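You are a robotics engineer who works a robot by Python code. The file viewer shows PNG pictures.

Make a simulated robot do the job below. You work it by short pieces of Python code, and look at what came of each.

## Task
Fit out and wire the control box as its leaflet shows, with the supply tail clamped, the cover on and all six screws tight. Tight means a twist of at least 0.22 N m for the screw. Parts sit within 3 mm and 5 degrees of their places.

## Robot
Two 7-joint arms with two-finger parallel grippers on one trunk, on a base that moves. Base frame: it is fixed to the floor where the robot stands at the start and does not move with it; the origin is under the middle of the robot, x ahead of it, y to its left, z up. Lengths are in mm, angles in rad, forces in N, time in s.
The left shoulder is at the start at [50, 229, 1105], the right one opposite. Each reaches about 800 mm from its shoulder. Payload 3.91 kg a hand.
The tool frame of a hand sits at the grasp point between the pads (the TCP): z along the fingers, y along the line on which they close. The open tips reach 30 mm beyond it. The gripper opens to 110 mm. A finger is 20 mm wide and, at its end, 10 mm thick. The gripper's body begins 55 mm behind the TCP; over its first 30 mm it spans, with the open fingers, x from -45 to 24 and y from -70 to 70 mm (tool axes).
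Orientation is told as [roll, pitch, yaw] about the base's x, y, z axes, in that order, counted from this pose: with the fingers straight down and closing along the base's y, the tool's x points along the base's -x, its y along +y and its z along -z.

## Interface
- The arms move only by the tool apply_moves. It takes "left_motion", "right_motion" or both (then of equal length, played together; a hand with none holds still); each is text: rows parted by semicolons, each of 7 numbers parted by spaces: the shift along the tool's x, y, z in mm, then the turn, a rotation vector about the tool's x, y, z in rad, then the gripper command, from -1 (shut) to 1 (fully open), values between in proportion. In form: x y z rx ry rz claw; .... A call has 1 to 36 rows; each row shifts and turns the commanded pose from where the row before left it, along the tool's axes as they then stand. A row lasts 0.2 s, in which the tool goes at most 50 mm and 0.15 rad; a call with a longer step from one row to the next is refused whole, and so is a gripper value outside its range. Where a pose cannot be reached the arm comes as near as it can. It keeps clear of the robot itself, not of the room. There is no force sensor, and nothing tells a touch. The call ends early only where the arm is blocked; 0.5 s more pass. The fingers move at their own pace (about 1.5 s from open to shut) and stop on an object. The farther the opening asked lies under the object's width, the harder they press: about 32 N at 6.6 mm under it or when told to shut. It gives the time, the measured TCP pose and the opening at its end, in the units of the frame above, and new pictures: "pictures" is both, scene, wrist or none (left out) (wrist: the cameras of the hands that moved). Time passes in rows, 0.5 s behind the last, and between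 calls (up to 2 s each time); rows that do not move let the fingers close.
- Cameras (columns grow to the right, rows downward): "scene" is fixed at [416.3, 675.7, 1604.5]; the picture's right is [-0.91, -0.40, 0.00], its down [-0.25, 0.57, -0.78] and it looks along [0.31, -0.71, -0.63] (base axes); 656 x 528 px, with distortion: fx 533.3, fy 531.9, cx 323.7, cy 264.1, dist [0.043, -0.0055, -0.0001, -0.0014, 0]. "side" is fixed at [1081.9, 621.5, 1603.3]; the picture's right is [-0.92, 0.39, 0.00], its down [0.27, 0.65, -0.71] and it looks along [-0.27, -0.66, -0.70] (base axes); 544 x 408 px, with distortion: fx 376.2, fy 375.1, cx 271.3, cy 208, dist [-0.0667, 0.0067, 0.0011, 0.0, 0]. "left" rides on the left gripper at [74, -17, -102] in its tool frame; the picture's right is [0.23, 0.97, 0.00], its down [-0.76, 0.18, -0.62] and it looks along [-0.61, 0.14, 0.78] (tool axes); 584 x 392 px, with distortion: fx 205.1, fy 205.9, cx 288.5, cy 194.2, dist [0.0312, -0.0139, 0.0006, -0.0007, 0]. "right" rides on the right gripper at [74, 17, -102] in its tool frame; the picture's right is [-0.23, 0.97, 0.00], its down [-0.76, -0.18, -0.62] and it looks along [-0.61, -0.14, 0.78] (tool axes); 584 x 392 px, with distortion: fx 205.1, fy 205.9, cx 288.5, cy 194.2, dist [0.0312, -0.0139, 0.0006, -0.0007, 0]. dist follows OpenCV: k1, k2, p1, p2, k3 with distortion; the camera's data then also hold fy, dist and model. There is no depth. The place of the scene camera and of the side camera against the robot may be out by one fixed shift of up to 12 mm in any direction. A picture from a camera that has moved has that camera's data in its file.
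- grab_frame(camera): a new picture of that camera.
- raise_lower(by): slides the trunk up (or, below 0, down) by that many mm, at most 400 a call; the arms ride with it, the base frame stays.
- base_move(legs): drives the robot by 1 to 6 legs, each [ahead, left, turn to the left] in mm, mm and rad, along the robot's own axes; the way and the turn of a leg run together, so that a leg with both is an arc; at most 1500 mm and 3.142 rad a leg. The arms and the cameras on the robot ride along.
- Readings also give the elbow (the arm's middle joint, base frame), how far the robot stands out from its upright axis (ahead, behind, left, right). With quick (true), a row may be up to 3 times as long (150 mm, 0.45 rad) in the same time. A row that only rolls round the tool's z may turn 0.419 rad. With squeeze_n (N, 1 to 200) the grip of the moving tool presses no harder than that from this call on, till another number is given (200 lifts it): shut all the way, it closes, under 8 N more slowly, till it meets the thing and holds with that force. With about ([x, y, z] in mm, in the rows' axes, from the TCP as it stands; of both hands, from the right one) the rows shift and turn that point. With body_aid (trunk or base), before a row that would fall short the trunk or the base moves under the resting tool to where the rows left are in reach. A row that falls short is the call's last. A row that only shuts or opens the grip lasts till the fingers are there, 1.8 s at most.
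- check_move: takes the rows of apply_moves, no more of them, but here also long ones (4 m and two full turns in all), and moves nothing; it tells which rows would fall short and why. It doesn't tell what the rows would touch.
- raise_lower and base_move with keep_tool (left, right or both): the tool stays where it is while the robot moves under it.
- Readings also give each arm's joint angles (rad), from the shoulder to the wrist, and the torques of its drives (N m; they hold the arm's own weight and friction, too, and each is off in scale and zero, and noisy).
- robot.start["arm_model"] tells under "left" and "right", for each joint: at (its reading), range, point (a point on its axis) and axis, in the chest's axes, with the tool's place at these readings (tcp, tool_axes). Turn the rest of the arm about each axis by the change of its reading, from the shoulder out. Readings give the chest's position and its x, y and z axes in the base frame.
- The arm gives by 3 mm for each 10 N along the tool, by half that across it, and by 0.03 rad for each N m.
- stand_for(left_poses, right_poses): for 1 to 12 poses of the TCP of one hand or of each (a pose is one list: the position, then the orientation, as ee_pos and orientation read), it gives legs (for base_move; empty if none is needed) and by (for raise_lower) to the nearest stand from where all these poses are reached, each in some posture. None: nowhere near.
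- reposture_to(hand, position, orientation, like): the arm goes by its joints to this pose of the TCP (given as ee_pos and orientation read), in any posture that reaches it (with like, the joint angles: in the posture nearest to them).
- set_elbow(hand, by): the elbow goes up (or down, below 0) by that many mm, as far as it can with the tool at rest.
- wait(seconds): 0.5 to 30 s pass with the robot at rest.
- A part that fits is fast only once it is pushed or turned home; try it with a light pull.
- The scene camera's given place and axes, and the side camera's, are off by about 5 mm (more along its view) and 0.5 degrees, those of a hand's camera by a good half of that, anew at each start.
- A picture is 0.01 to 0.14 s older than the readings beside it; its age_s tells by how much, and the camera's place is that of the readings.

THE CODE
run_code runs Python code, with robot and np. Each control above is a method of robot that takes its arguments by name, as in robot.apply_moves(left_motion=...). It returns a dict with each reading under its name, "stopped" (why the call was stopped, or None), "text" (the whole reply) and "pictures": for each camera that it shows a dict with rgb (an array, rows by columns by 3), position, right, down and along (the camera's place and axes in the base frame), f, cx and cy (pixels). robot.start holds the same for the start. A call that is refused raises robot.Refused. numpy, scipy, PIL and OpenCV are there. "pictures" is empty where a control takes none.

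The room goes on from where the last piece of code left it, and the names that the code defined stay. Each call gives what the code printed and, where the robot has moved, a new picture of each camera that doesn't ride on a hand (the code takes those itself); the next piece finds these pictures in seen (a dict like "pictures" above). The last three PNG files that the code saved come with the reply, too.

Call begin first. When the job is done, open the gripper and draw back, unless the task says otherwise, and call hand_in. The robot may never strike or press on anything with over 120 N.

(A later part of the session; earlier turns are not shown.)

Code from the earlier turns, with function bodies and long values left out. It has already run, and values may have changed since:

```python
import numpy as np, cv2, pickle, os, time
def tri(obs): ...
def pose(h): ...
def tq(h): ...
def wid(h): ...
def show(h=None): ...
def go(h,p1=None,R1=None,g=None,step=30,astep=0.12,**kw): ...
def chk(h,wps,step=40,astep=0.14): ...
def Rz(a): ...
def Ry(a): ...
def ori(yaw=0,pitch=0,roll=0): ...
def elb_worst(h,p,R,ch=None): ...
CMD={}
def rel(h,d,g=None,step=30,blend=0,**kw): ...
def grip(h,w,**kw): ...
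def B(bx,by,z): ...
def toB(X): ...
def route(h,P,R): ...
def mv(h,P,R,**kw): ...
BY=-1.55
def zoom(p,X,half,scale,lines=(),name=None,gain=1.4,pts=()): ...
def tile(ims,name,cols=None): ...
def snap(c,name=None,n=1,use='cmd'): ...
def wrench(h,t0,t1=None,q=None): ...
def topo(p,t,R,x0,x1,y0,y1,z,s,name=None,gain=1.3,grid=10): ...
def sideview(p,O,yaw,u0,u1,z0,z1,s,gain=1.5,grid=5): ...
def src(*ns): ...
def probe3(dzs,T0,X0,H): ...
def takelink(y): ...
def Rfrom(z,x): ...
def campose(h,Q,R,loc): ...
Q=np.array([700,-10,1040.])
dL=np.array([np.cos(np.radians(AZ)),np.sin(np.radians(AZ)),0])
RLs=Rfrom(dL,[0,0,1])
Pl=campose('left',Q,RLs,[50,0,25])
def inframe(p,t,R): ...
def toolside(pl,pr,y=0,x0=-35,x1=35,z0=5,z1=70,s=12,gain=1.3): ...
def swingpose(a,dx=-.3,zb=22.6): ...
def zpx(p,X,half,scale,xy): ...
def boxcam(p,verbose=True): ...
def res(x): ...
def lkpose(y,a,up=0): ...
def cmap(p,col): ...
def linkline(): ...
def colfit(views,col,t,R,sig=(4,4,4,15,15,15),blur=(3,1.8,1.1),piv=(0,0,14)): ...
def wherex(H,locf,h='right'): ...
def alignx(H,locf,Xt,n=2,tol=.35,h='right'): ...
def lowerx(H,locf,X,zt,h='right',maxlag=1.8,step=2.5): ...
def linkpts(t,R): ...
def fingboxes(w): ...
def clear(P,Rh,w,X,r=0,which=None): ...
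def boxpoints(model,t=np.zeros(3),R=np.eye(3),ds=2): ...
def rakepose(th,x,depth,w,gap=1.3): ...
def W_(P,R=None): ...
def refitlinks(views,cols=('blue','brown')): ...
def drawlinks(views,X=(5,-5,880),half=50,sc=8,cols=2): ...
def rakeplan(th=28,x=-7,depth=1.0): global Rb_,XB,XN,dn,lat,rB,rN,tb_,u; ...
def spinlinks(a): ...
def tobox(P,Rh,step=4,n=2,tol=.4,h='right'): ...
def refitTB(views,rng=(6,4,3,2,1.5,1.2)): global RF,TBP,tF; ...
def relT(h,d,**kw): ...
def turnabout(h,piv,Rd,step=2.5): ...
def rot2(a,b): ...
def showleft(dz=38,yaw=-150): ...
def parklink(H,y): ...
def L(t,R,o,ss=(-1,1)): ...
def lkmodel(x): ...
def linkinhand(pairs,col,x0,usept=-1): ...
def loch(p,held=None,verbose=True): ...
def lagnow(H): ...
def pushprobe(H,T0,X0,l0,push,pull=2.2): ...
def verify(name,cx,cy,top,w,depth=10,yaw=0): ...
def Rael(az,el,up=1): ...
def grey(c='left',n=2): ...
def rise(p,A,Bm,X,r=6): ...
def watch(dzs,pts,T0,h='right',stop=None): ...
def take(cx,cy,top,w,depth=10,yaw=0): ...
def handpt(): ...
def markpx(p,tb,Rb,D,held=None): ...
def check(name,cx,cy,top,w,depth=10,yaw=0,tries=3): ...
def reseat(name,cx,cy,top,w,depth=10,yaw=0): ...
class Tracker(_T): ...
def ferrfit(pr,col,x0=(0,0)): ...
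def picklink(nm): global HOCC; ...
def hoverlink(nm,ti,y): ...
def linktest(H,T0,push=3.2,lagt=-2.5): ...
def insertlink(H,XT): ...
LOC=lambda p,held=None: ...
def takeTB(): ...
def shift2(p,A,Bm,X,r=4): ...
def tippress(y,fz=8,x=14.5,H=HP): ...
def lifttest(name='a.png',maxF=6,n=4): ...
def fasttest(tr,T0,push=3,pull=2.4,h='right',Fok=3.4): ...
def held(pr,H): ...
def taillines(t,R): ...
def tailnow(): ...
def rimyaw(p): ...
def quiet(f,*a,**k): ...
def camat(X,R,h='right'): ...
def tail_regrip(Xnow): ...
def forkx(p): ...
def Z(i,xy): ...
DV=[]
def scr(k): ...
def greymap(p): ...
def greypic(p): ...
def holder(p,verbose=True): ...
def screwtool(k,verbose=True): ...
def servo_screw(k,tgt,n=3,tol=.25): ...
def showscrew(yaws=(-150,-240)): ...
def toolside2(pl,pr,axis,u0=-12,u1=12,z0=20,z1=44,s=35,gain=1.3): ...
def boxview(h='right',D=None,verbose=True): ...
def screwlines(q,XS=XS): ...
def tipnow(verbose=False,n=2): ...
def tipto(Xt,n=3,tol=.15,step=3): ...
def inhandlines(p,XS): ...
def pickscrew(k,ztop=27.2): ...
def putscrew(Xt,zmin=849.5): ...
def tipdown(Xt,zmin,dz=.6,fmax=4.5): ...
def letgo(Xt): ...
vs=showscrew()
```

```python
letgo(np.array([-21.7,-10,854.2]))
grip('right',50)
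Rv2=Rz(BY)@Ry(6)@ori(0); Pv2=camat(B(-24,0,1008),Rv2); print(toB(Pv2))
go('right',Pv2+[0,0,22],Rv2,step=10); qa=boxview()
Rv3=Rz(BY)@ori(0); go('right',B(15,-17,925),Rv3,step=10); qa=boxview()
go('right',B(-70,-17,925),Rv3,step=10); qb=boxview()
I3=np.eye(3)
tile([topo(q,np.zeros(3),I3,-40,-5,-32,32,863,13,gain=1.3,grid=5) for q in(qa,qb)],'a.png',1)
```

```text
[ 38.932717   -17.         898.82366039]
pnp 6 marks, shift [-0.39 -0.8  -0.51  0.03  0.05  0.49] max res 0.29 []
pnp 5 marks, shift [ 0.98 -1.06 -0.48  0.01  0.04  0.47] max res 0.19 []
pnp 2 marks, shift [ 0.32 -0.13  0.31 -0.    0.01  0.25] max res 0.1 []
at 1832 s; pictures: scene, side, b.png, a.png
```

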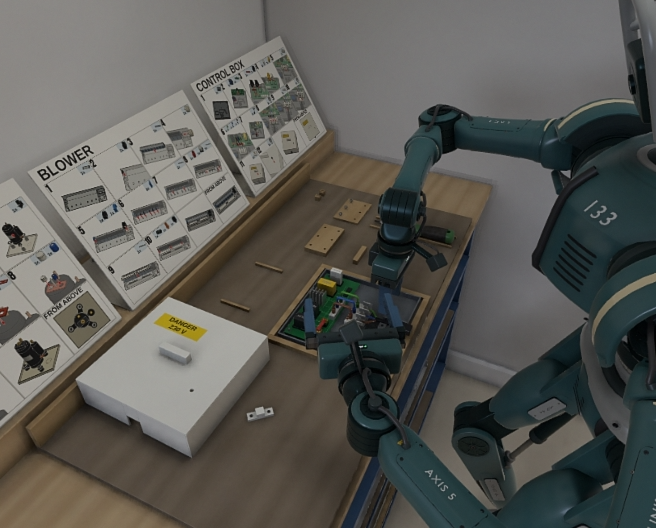

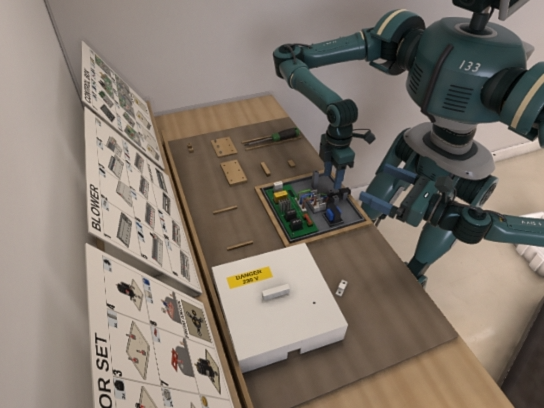

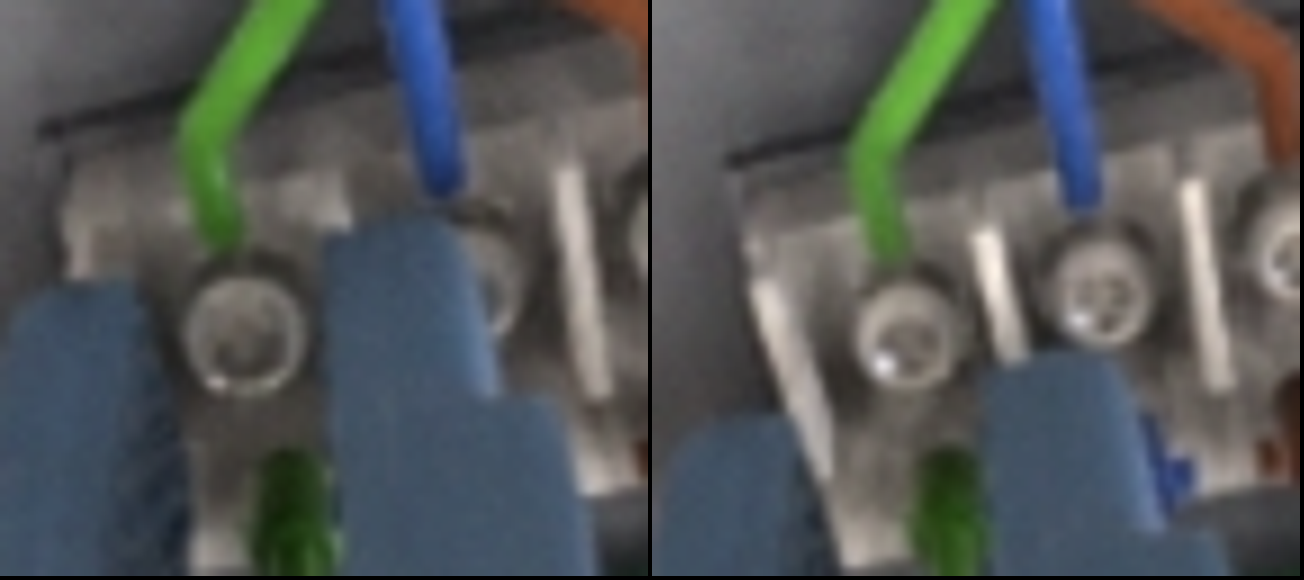

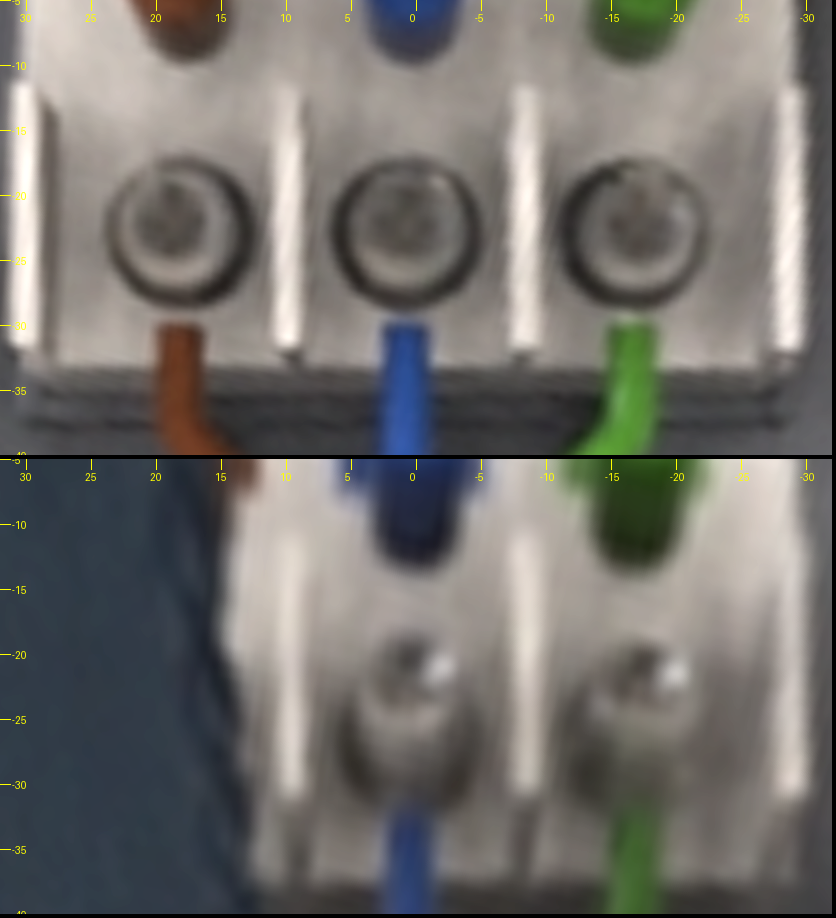

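```python
def Zc(i,xy): return (DV[i],np.array([100+xy[0]/2.5-.5,xy[1]/2.5-.5]))
for k,o in {'tip':[Zc(0,(664,204)),Zc(1,(570,217)),Zc(2,(901,112))],'black':[Zc(0,(624,213)),Zc(1,(517,230)),Zc(2,(852,125))],'hole':[Zc(0,(152,323)),Zc(2,(257,267))],
  'railA':[Zc(0,(677,125)),Zc(1,(574,118))],'railB':[Zc(0,(670,262)),Zc(1,(585,291)),Zc(2,(892,192))],'railA0':[Zc(0,(115,258)),Zc(2,(205,190))]}.items(): print(k,tri(o))
go('right',CMD['right'][0]+[0,0,70],step=20)
mv('right',[600,-402,950],ori(-180)); DV.append(snap('right')); show('right')
mv('right',[690,-402,930],ori(0)); DV.append(snap('right')); show('right')
ims=[topo(p,np.zeros(3),I3,540,770,-440,-365,z,6,gain=1.5,grid=10) for p,z in((DV[0],848),(DV[2],848),(DV[3],848),(DV[4],848))]
tile(ims,'a.png',4)
```

```text
tip (array([ 756.04091912, -405.56159311,  842.61541393]), [0.73, 0.54, 1.0])
black (array([ 741.12309448, -404.58184708,  846.1965272 ]), [0.98, 0.41, 1.52])
hole (array([ 574.44406375, -395.23867023,  875.41089939]), [1.22, 1.54])
railA (array([ 760.147767  , -383.27062047,  840.46237032]), [0.65, 0.85])
railB (array([ 758.13264069, -426.16265921,  843.40568678]), [0.92, 0.41, 1.03])
railA0 (array([ 558.97881629, -376.92332071,  850.67251398]), [1.55, 1.94])
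!! dev right [-2.4  3.  -0.4] [ 0.46 -0.01 -0.89]
right [597.6, -399.0, 949.6] [-0.008, 0.0, 3.126] w 50.5 q [1.25, 1.72, -1.44, 2.25, -1.64, 1.4, 0.77] elb [370.1, -590.4, 1191.1]
!! dev right [-3.8  2.1  1. ] [ 0.29  0.17 -0.23]
right [686.2, -399.9, 931.0] [0.005, 0.003, -0.004] w 50.5 q [1.12, 1.46, -1.3, 1.9, -1.67, 1.42, -2.47] elb [439.8, -569.9, 1164.7]
at 1845 s; pictures: scene, side, a.png
```

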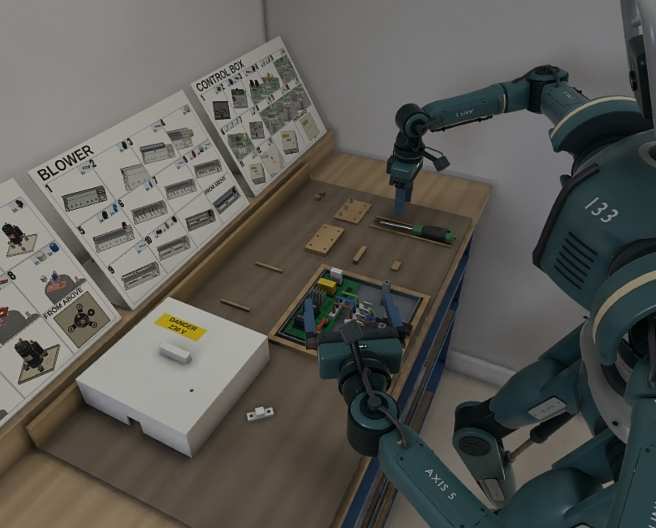

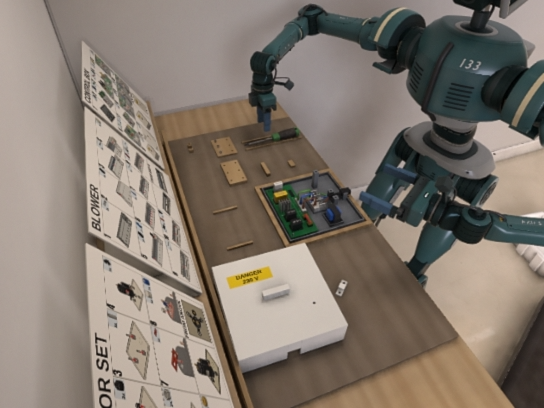

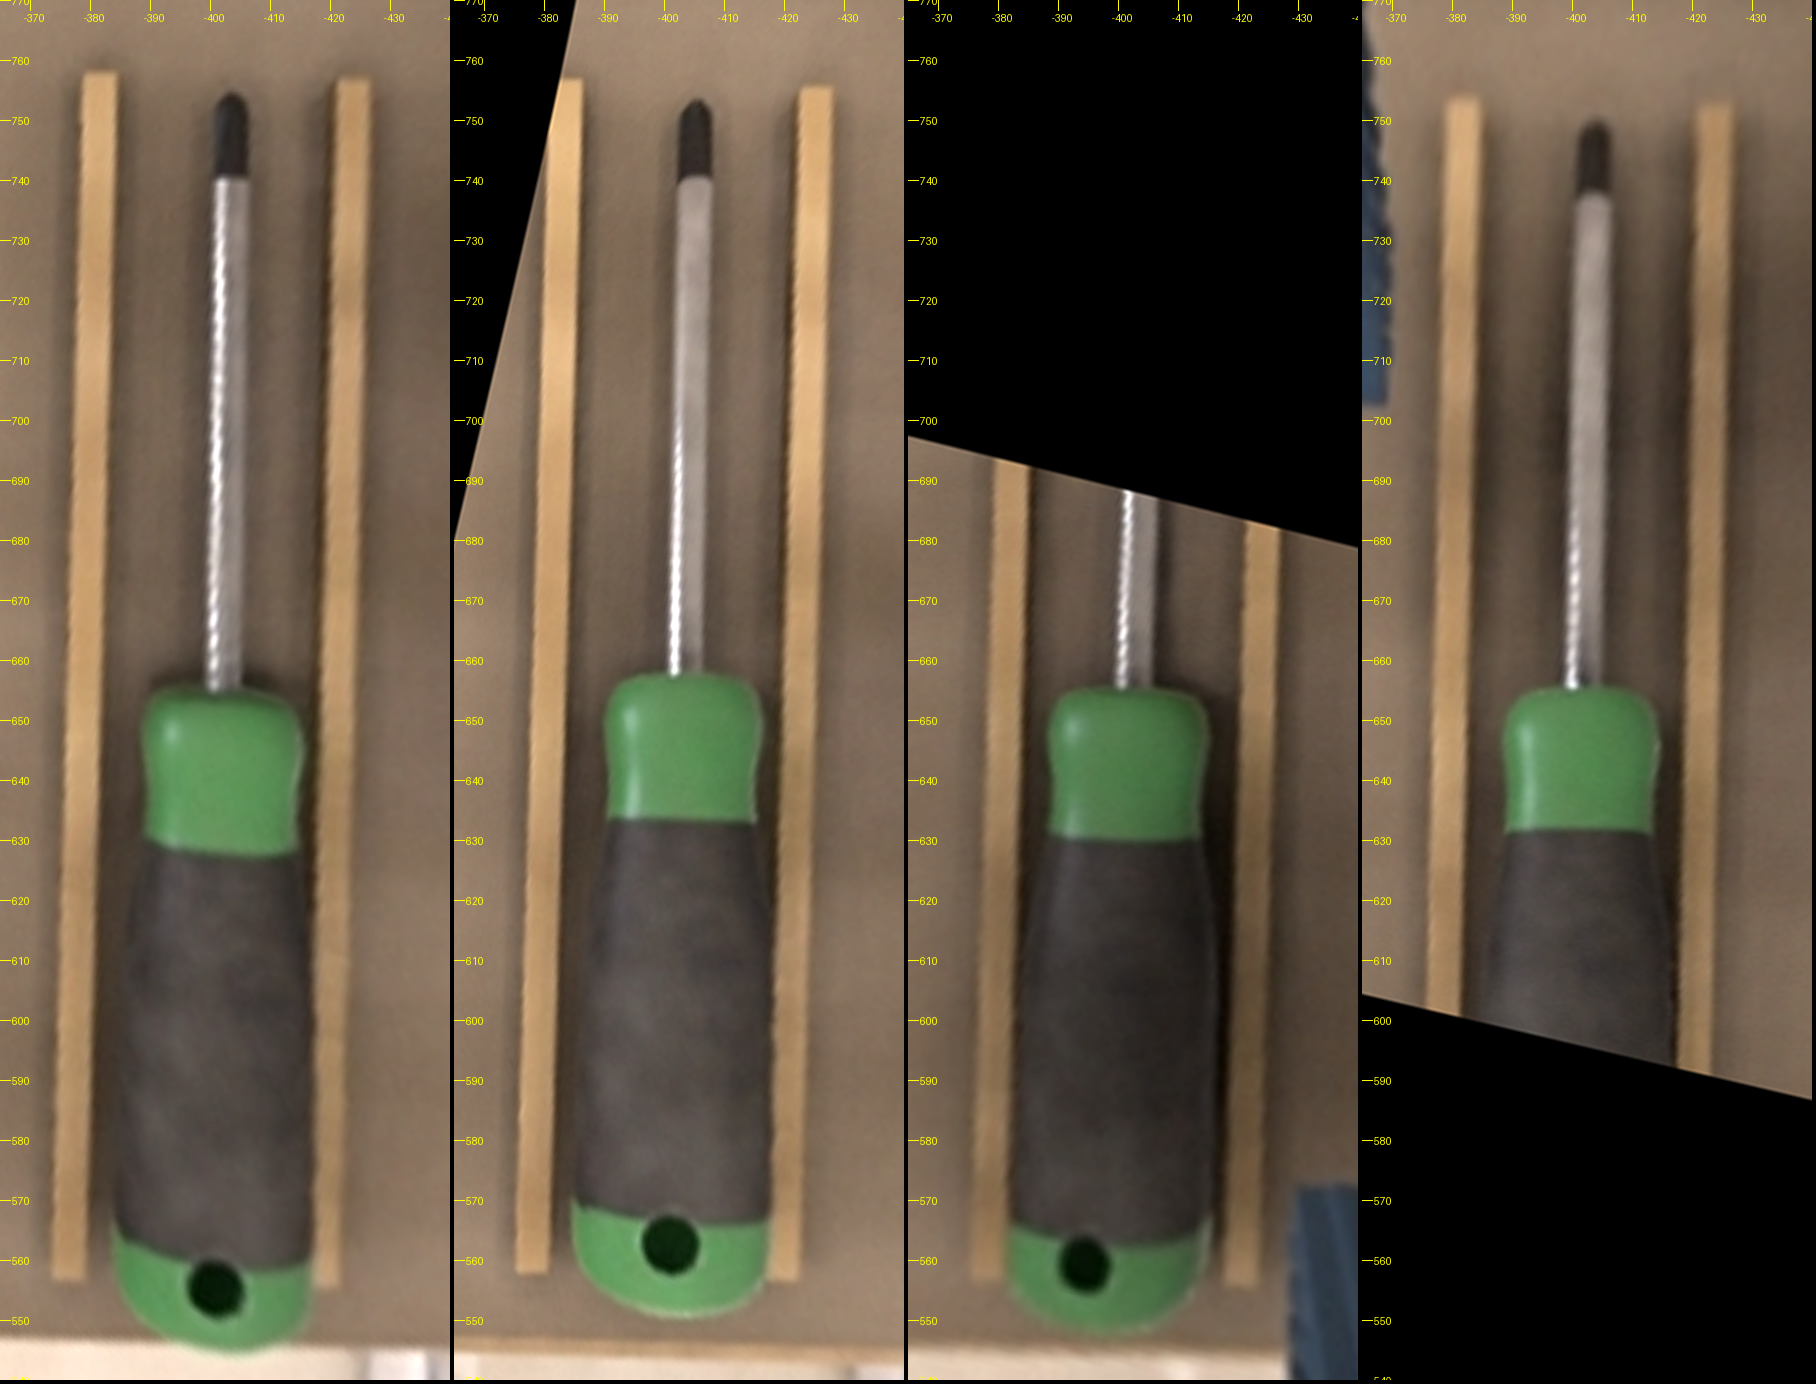

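```python
DRV0=np.array([643.5,-401.8,846.5]); Rd0=ori(-181.3)
mv('right',DRV0+[0,0,100],Rd0); grip('right',44); go('right',DRV0+[0,0,24.5+25],Rd0,step=10); show('right'); p0=snap('right')
def drvlines(t,R):
    # t: on the axis at the neck, R: x toward the tip
    prof=np.array([[-90,6],[-85,13],[-75,15.3],[-35,15.5],[-11,12.2],[3,13],[9,12],[12,3],[104,3],[111,0]],float)
    return [((np.c_[prof[:,0],s*prof[:,1],0*prof[:,0]])@R.T+t,(255,0,255)) for s in(1,-1)]
im=topo(p0,np.zeros(3),I3,560,730,-440,-365,846.5,7,gain=1.5,grid=10); im.save('a.png')
zoom(p0,DRV0+[10,0,0],(100,130),4,lines=drvlines(DRV0,Rz(-1.3)),name='b.png')
```

```text
!! dev right [-3.7  2.7 -0.7] [ 0.17 -0.06 -0.45]
right [639.8, -399.1, 895.3] [-0.003, 0.001, 3.111] w 44.2 q [0.91, 1.56, -1.25, 2.05, -1.74, 1.28, 0.78] elb [416.8, -577.4, 1173.8]
at 1853 s; pictures: scene, side, a.png, b.png
```

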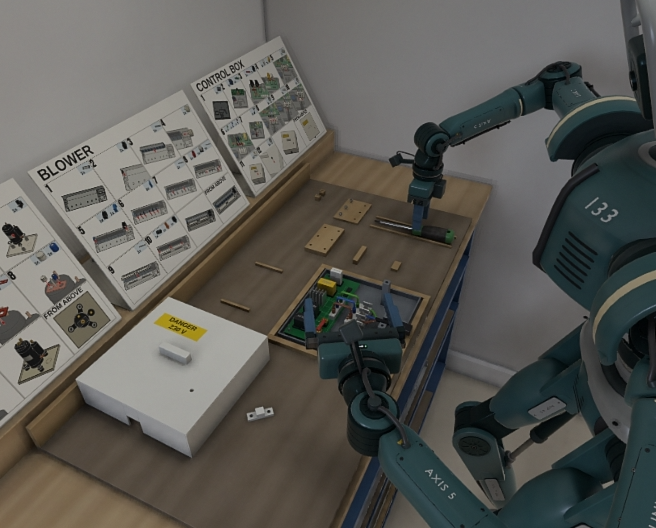

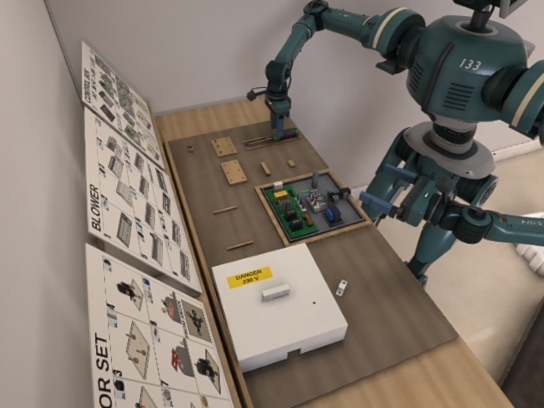

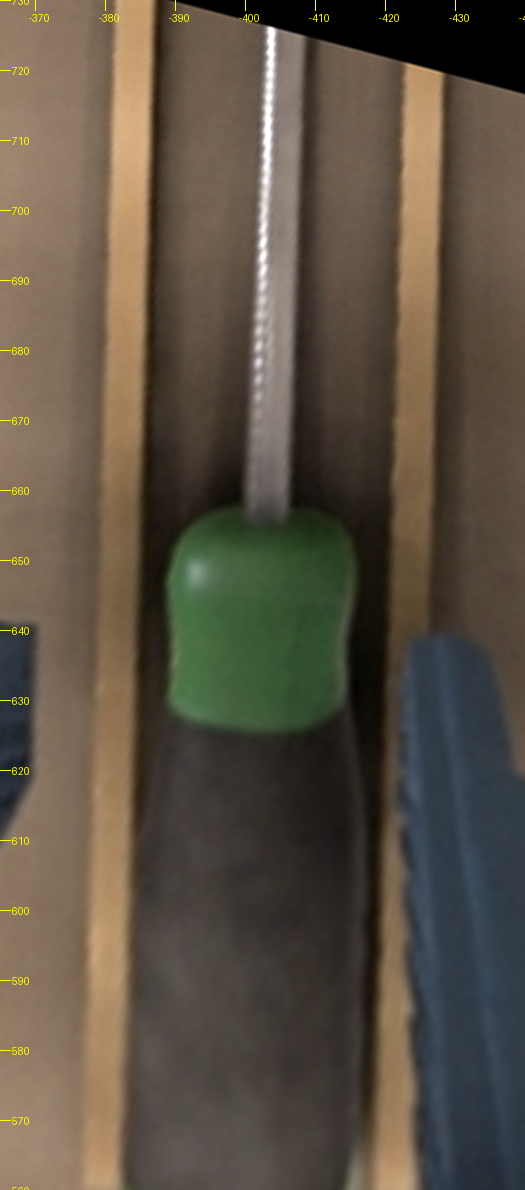

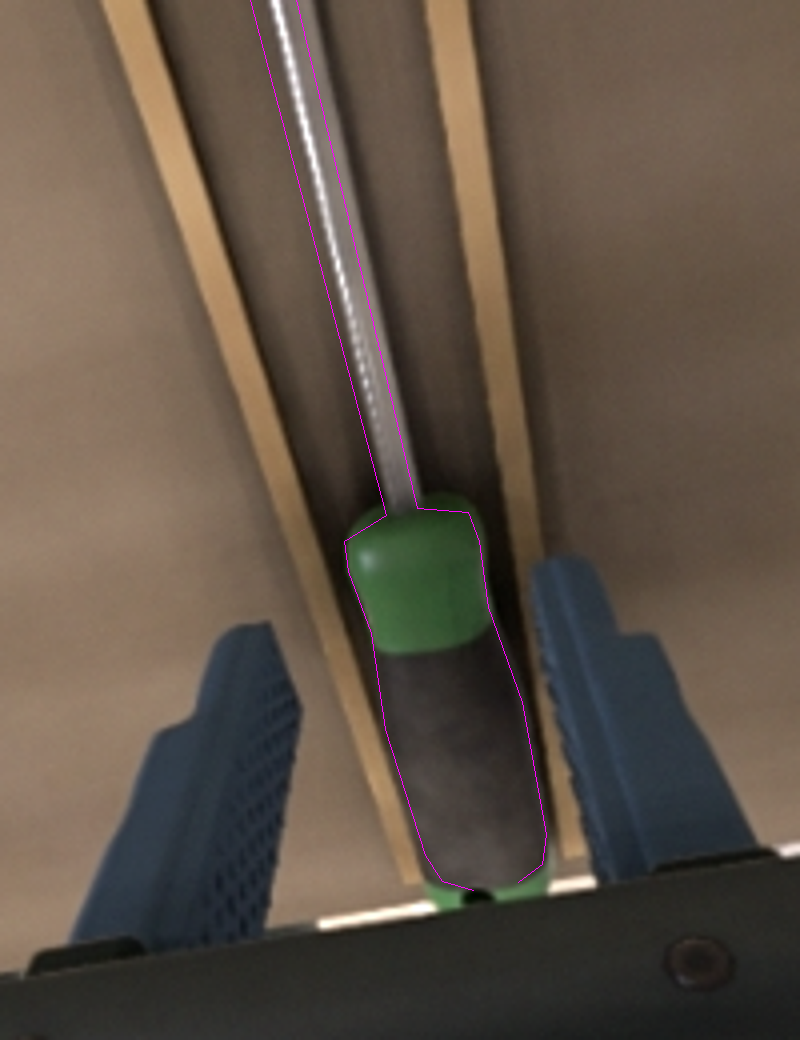

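```python
print(CMD['right'][0].round(1),pose('right')[0].round(1),tq('right').round(1)); robot.wait(seconds=1.5); print(pose('right')[0].round(1),tq('right').round(1))
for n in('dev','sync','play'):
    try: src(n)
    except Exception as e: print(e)
go('right',DRV0+[0,0,24.5+22],Rd0,step=3); print(CMD['right'][0].round(1),pose('right')[0].round(1)); show('right')
```

```text
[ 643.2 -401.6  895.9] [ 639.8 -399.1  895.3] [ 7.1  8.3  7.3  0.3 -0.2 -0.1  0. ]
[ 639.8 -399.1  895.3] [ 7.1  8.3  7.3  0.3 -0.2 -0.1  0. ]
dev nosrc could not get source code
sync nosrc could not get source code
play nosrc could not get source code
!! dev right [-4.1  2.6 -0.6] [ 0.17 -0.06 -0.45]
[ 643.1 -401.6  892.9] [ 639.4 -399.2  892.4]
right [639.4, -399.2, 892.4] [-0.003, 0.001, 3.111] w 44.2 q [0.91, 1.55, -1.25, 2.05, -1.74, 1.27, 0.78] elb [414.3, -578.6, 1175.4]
at 1855 s; pictures: scene, side
```

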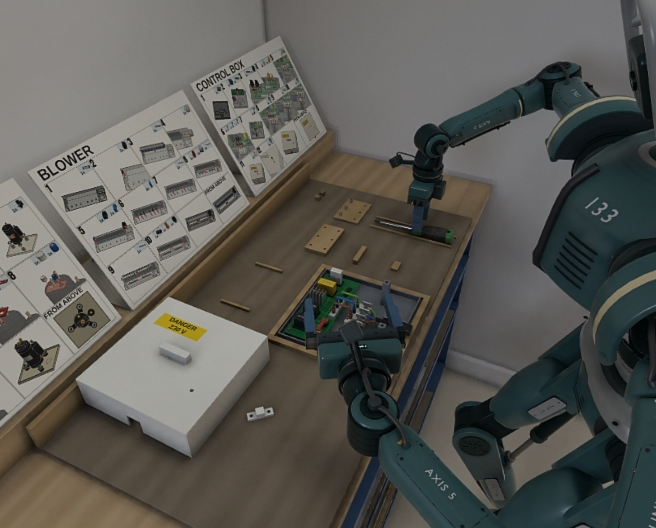

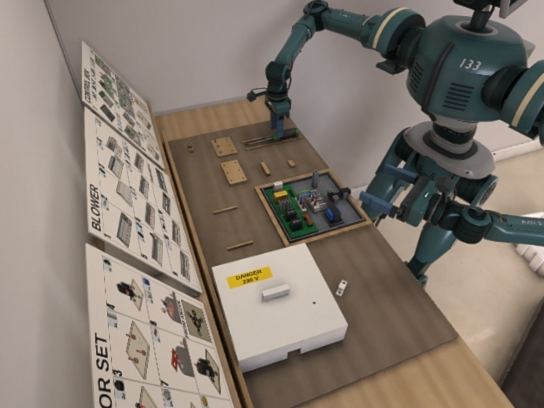

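```python
DRV0=np.array([643.5,-402.2,846.5]); Rd0=ori(-181.8)
grip('right',36); T0=tq('right')
go('right',DRV0+[0,0,24.5+6],Rd0,step=5); print(wrench('right',T0)[0].round(1))
go('right',DRV0+[0,0,24.5],Rd0,step=2); print(wrench('right',T0)[0].round(1)); p0=snap('right')
grip('right',0,squeeze_n=200); print(wid('right')); p1=snap('right'); DRVPICK=(CMD['right'][0].copy(),CMD['right'][1].copy(),p1)
rel('right',[0,0,20],step=5); p2=snap('right'); print(wid('right'))
tdr=p1['Rt'].T@(DRV0-p1['tcp']); Rdr=p1['Rt'].T@Rz(-1.8)
tile([zoom(p,p['tcp']+p['Rt']@[15,0,24],(70,110),4,lines=drvlines(p['tcp']+p['Rt']@tdr,p['Rt']@Rdr)) for p in(p0,p1,p2)],'a.png',3)
```

```text
[ 0.1  0.3 -0.2]
[ 0.3 -0.3 -0.2]
26.6
26.6
at 1860 s; pictures: scene, side, a.png
```

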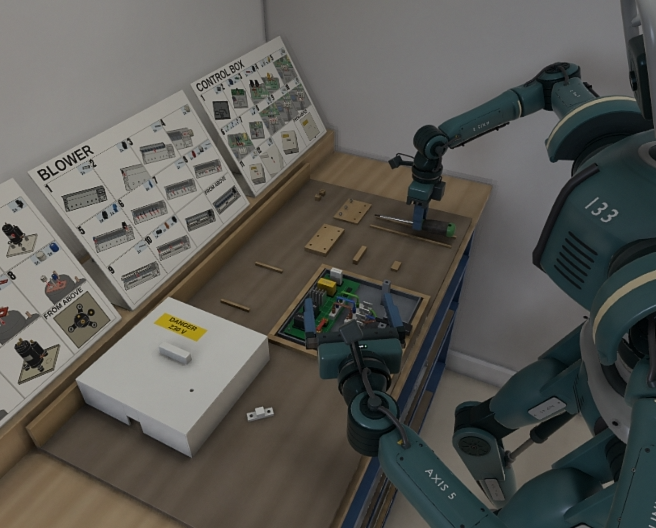

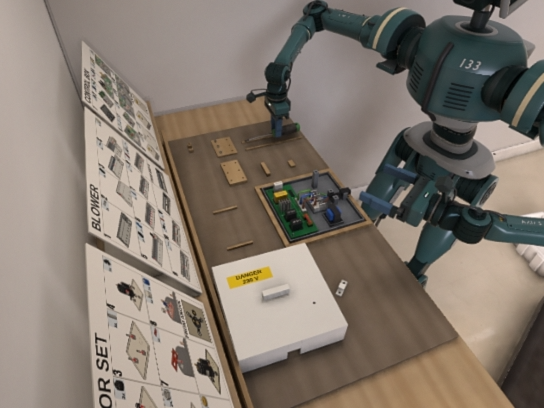

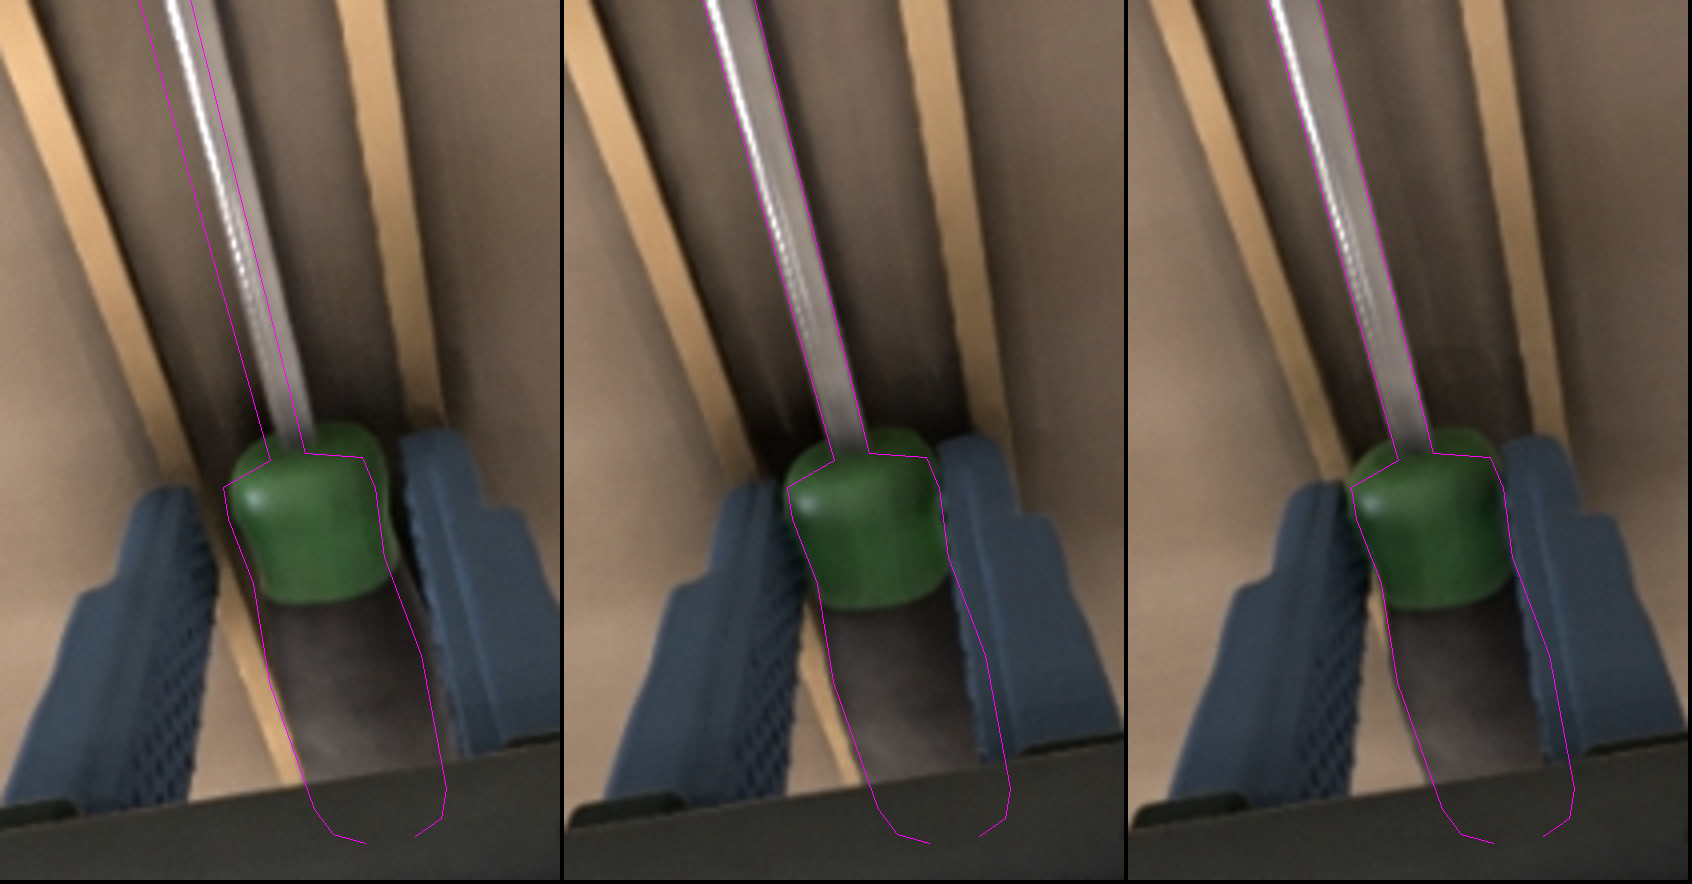

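```python
go('right',[650,-400,1000],step=15); go('right',[700,-200,1075],step=20)
mv('right',Q+[0,0,38],ori(-150)); show('right')
go('left',Pl-dL*20+[0,0,-12],RLs,step=20); pl=snap('left'); pr=snap('right'); go('left',Pl-dL*150+[0,0,10],RLs,step=25)
toolside(pl,pr,0,-100,120,0,50,8,gain=1.1).save('a.png')
```

```text
!! dev right [-2.4  2.5  0.9] [ 0.1  -0.06 -0.44]
right [701.0, -10.5, 1077.4] [0.002, 0.004, -2.625] w 26.6 q [1.6, 0.34, -1.37, 1.52, -1.56, 1.78, 0.89] elb [633.9, -297.6, 1206.1]
at 1870 s; pictures: scene, side, a.png
```

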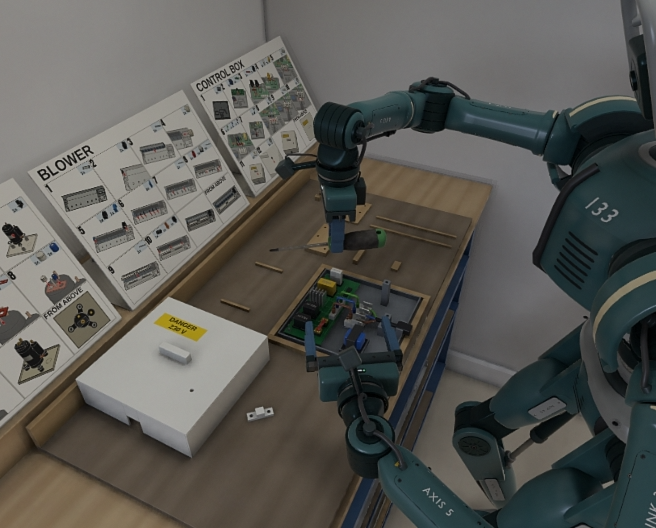

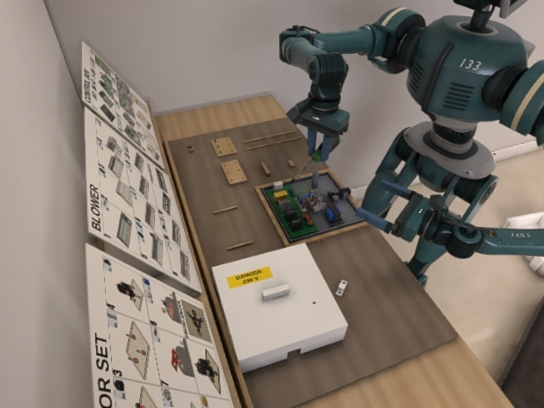

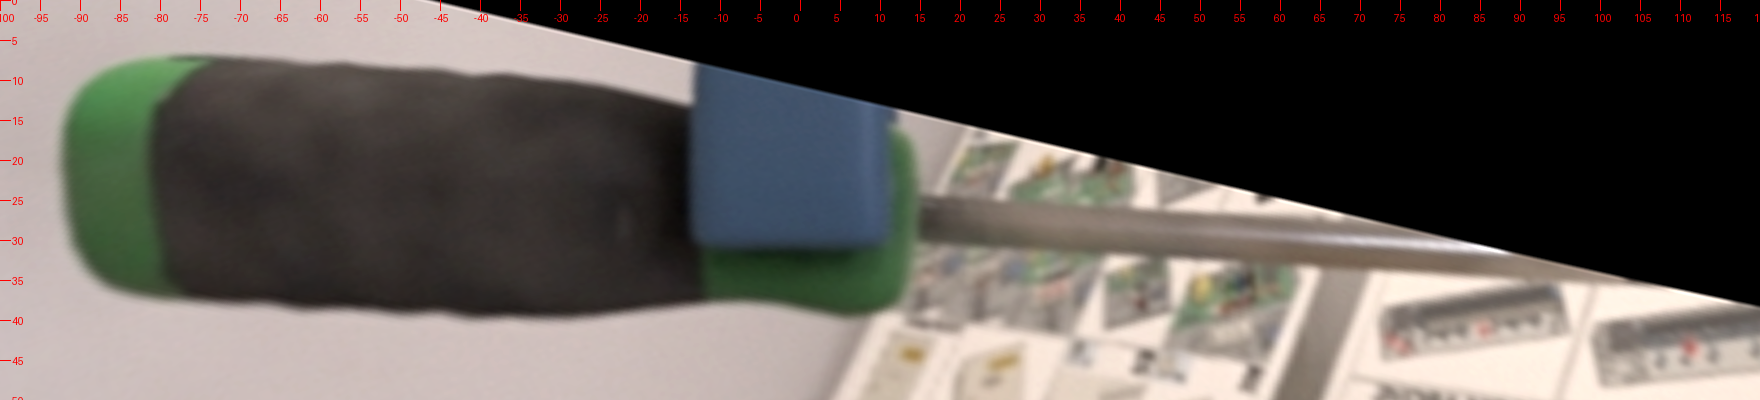

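```python
a=np.radians(3.3); ud=np.array([np.cos(a),0,np.sin(a)]); tdr=np.array([0,0,26.3])   # driver axis and neck point in the right tool frame
Rho=ori(-240)@Ry(-3.3) if False else None
for s in(1,-1):
    R_=ori(-240)@Ry(s*3.3)
    if abs((R_@ud)[2])<.01: Rho=R_
PLh=np.array([687.5,11.65,1000.]); Pho=PLh+dL*47-Rho@tdr; print(Pho,(Rho@ud).round(3))
mv('right',Pho+[0,0,40],Rho); grip('left',70); go('left',PLh-dL*110,RLs,step=20); go('right',Pho,Rho,step=10); show()
pa=snap('left'); go('left',PLh-dL*45,RLs,step=10); pb=snap('left')
Rdw=np.c_[dL,np.cross([0,0,1],dL),[0,0,1]]; tdw=PLh+dL*47
tile([zoom(p,tdw-dL*30,(110,100),4,lines=drvlines(tdw,Rdw)) for p in(pa,pb)],'a.png',2)
```

```text
[ 710.24303305  -27.74208875 1026.25638978] [ 0.5   -0.866  0.   ]
left [633.9, 106.9, 997.8] [-1.866, 1.569, 0.226] w 70.0 q [0.52, 0.91, -0.88, 1.92, -0.57, 0.49, -1.62] elb [277.1, 419.2, 1014.8]
right [711.0, -28.2, 1026.3] [-0.001, 0.056, 2.09] w 26.6 q [1.6, 0.38, -1.51, 1.54, -1.58, 1.68, 2.44] elb [636.2, -308.4, 1197.2]
t 1877.0 base [227.0, -71.5, 0.227] chest [224.0, -71.0, 1185.9] out [544.0, 295.0, 538.0, 384.0]
at 1879 s; pictures: scene, side, a.png
```

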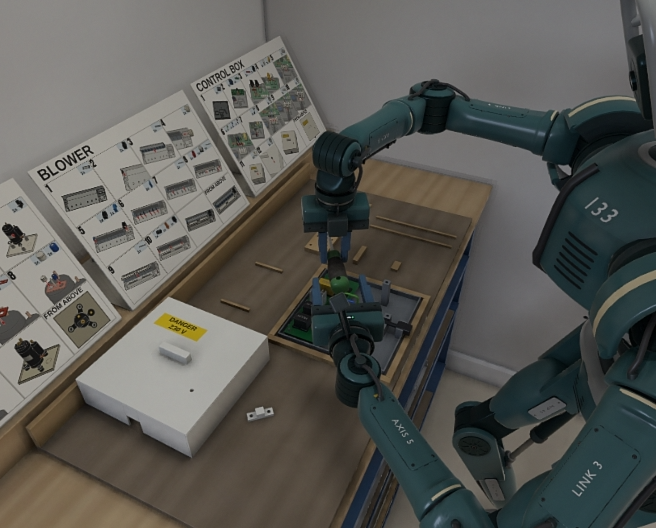

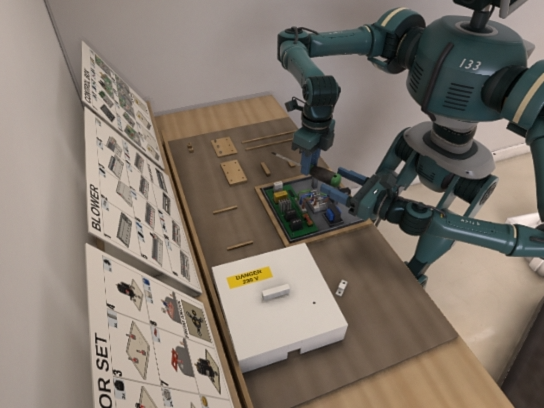

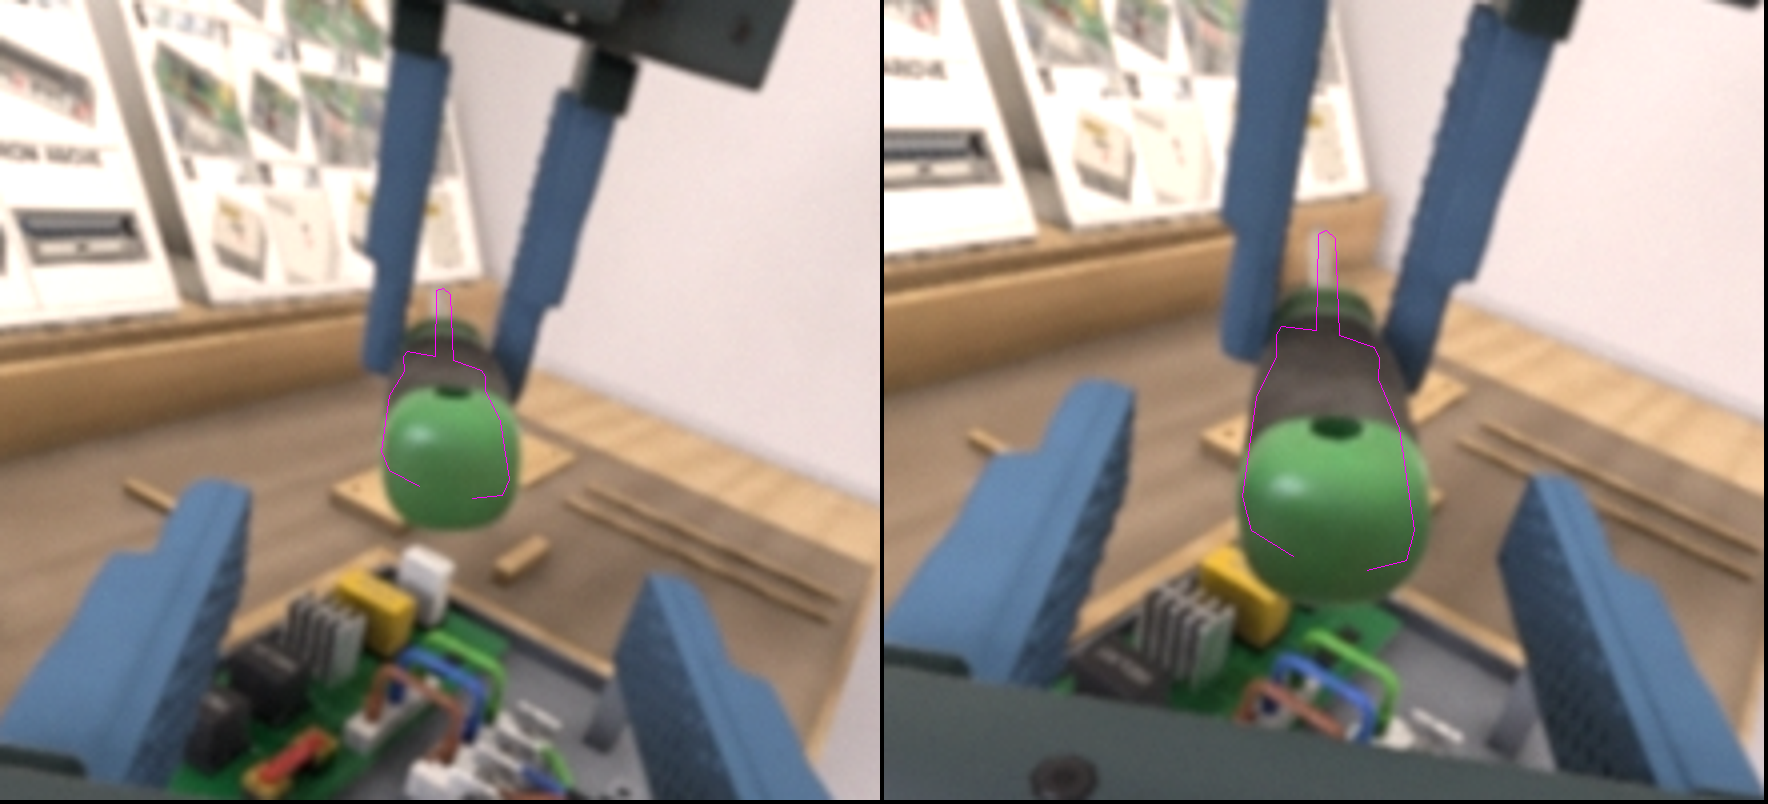

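```python
RLh=Rz(.5)@RLs
go('left',PLh+RLs[:,1]*.3,RLh,step=8); grip('left',40); pa=snap('left')
grip('left',0,squeeze_n=200); print(wid('left'),wid('right')); pb=snap('left')
HO=dict(L=(CMD['left'][0].copy(),CMD['left'][1].copy()),R=(CMD['right'][0].copy(),CMD['right'][1].copy()))
if wid('left')>22:
    grip('right',55); rel('right',[0,0,60],step=10); pc=snap('left'); print(wid('left'))
    tile([zoom(p,tdw-dL*20,(70,100),4,lines=drvlines(tdw,Rdw)) for p in(pa,pb,pc)],'a.png',3)
```

```text
32.7 26.6
32.7
at 1884 s; pictures: scene, side, a.png
```

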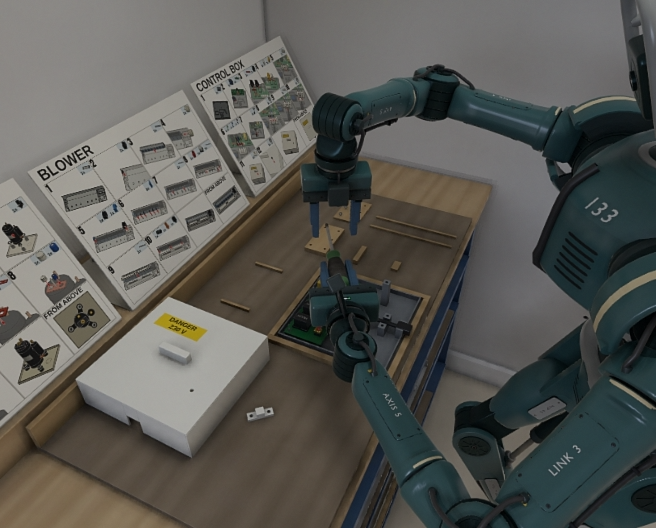

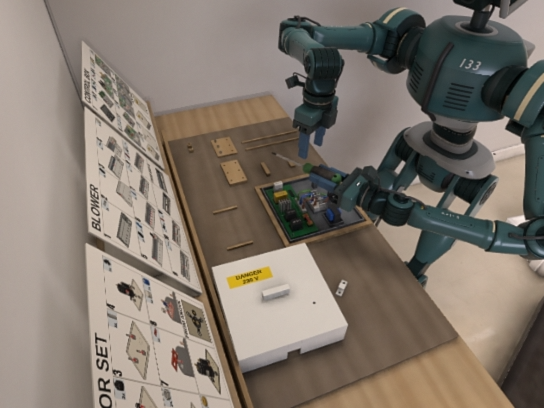

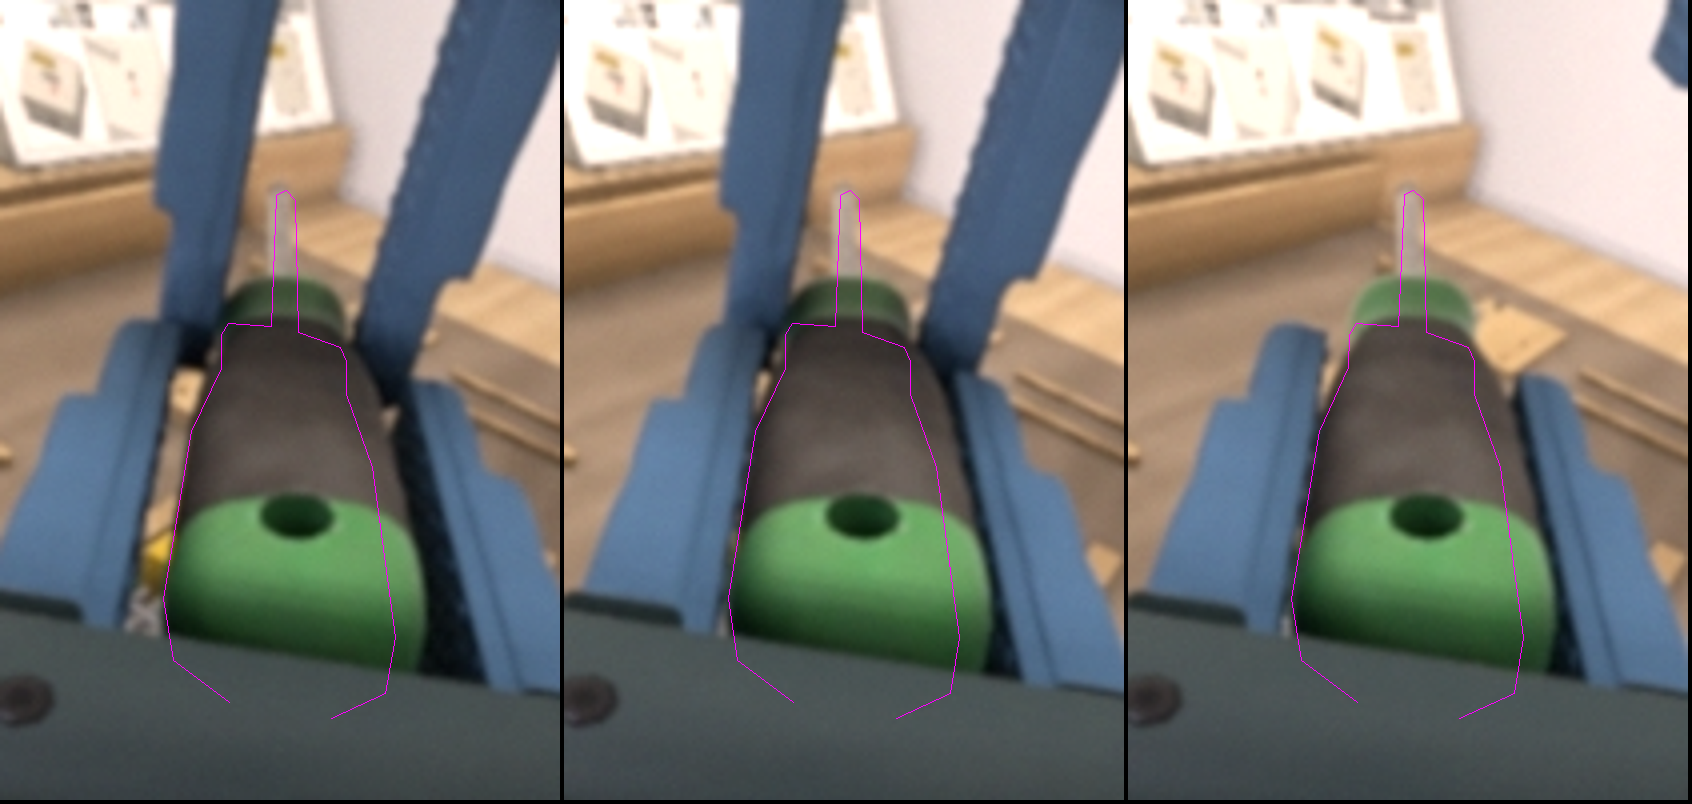

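```python
rel('right',[0,0,40],step=15); mv('right',[690,-330,1060],ori(-200))
go('left',PLh+[0,20,130],RLh,step=20); mv('left',B(-22,0,1130),ori(120)); show('left')
for yaw in(270,0,-20,290): print(yaw,chk('left',route('left',B(-22,0,1022),ori(yaw))))
RW=Rael(80,12); camW=B(-50,-165,995); PW=camat(camW,RW); print(toB(PW),chk('right',route('right',PW,RW)),elb_worst('right',PW,RW))
```

```text
left [656.7, -51.2, 1130.1] [0.0, -0.003, 2.091] w 32.7 q [2.41, -0.18, -2.23, 1.33, -0.5, 1.24, -0.28] elb [441.5, 142.1, 1398.5]
270 every row is in reach
0 every row is in reach
-20 every row is in reach
290 every row is in reach
[-54.41530787 -79.03237306 901.41008508] every row is in reach (365, -544)
at 1893 s; pictures: scene, side
```

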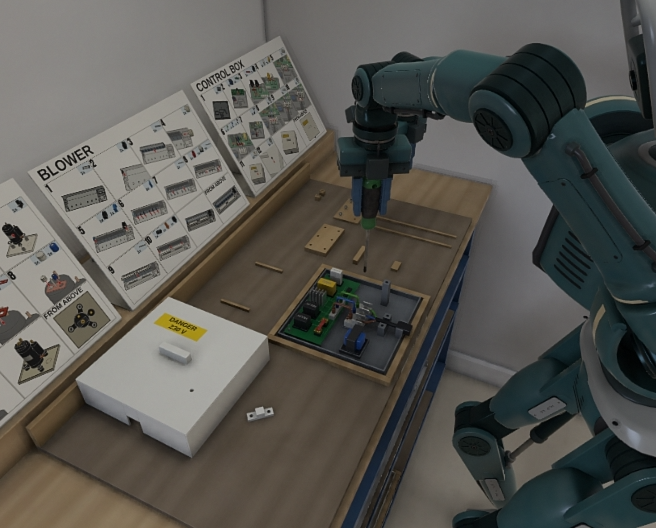

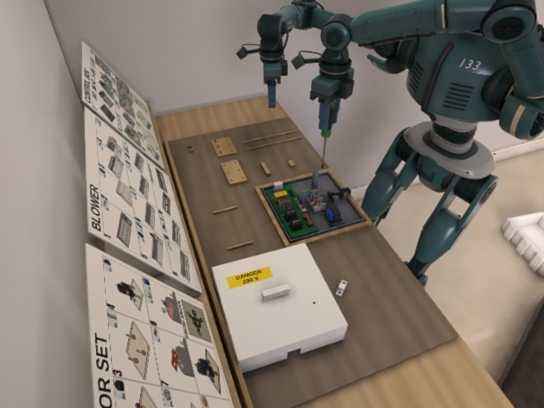

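```python
grip('right',110)
go('left',B(-22,0,1185),ori(120),step=20)
RC=Rael(90,0); camC=B(-22,-95,1045); PC=camat(camC,RC); print(toB(PC),chk('right',route('right',PC,RC)),elb_worst('right',PC,RC))
r=mv('right',PC+[0,-110,20],RC); show('right')
if r is not None:
    go('right',PC,RC,step=15); TC=[]
    for yaw in(270,225,180,135,90,45,0):
        mv('left',B(-22,0,1185),ori(yaw)); TC.append((yaw,snap('right'),snap('left')))
    show('left')
    tile([sideview(p,B(-22,0,0),0,-9,9,1020,1050,14,gain=1.2,grid=2) for y,p,_ in TC],'a.png',7)
```

```text
[-41.7528087   6.5028401 971.       ] every row is in reach (383, -495)
right [637.5, -155.1, 991.3] [3.1, 1.567, 1.526] w 110.1 q [0.9, 1.31, -1.48, 1.96, 0.16, 0.74, -2.26] elb [466.6, -552.0, 1126.5]
left [657.1, -52.4, 1184.0] [-0.001, 0.002, -0.001] w 32.9 q [1.97, -0.04, -1.48, 1.22, -1.21, 1.77, -2.06] elb [504.3, 198.3, 1307.2]
at 1917 s; pictures: scene, side, a.png
```

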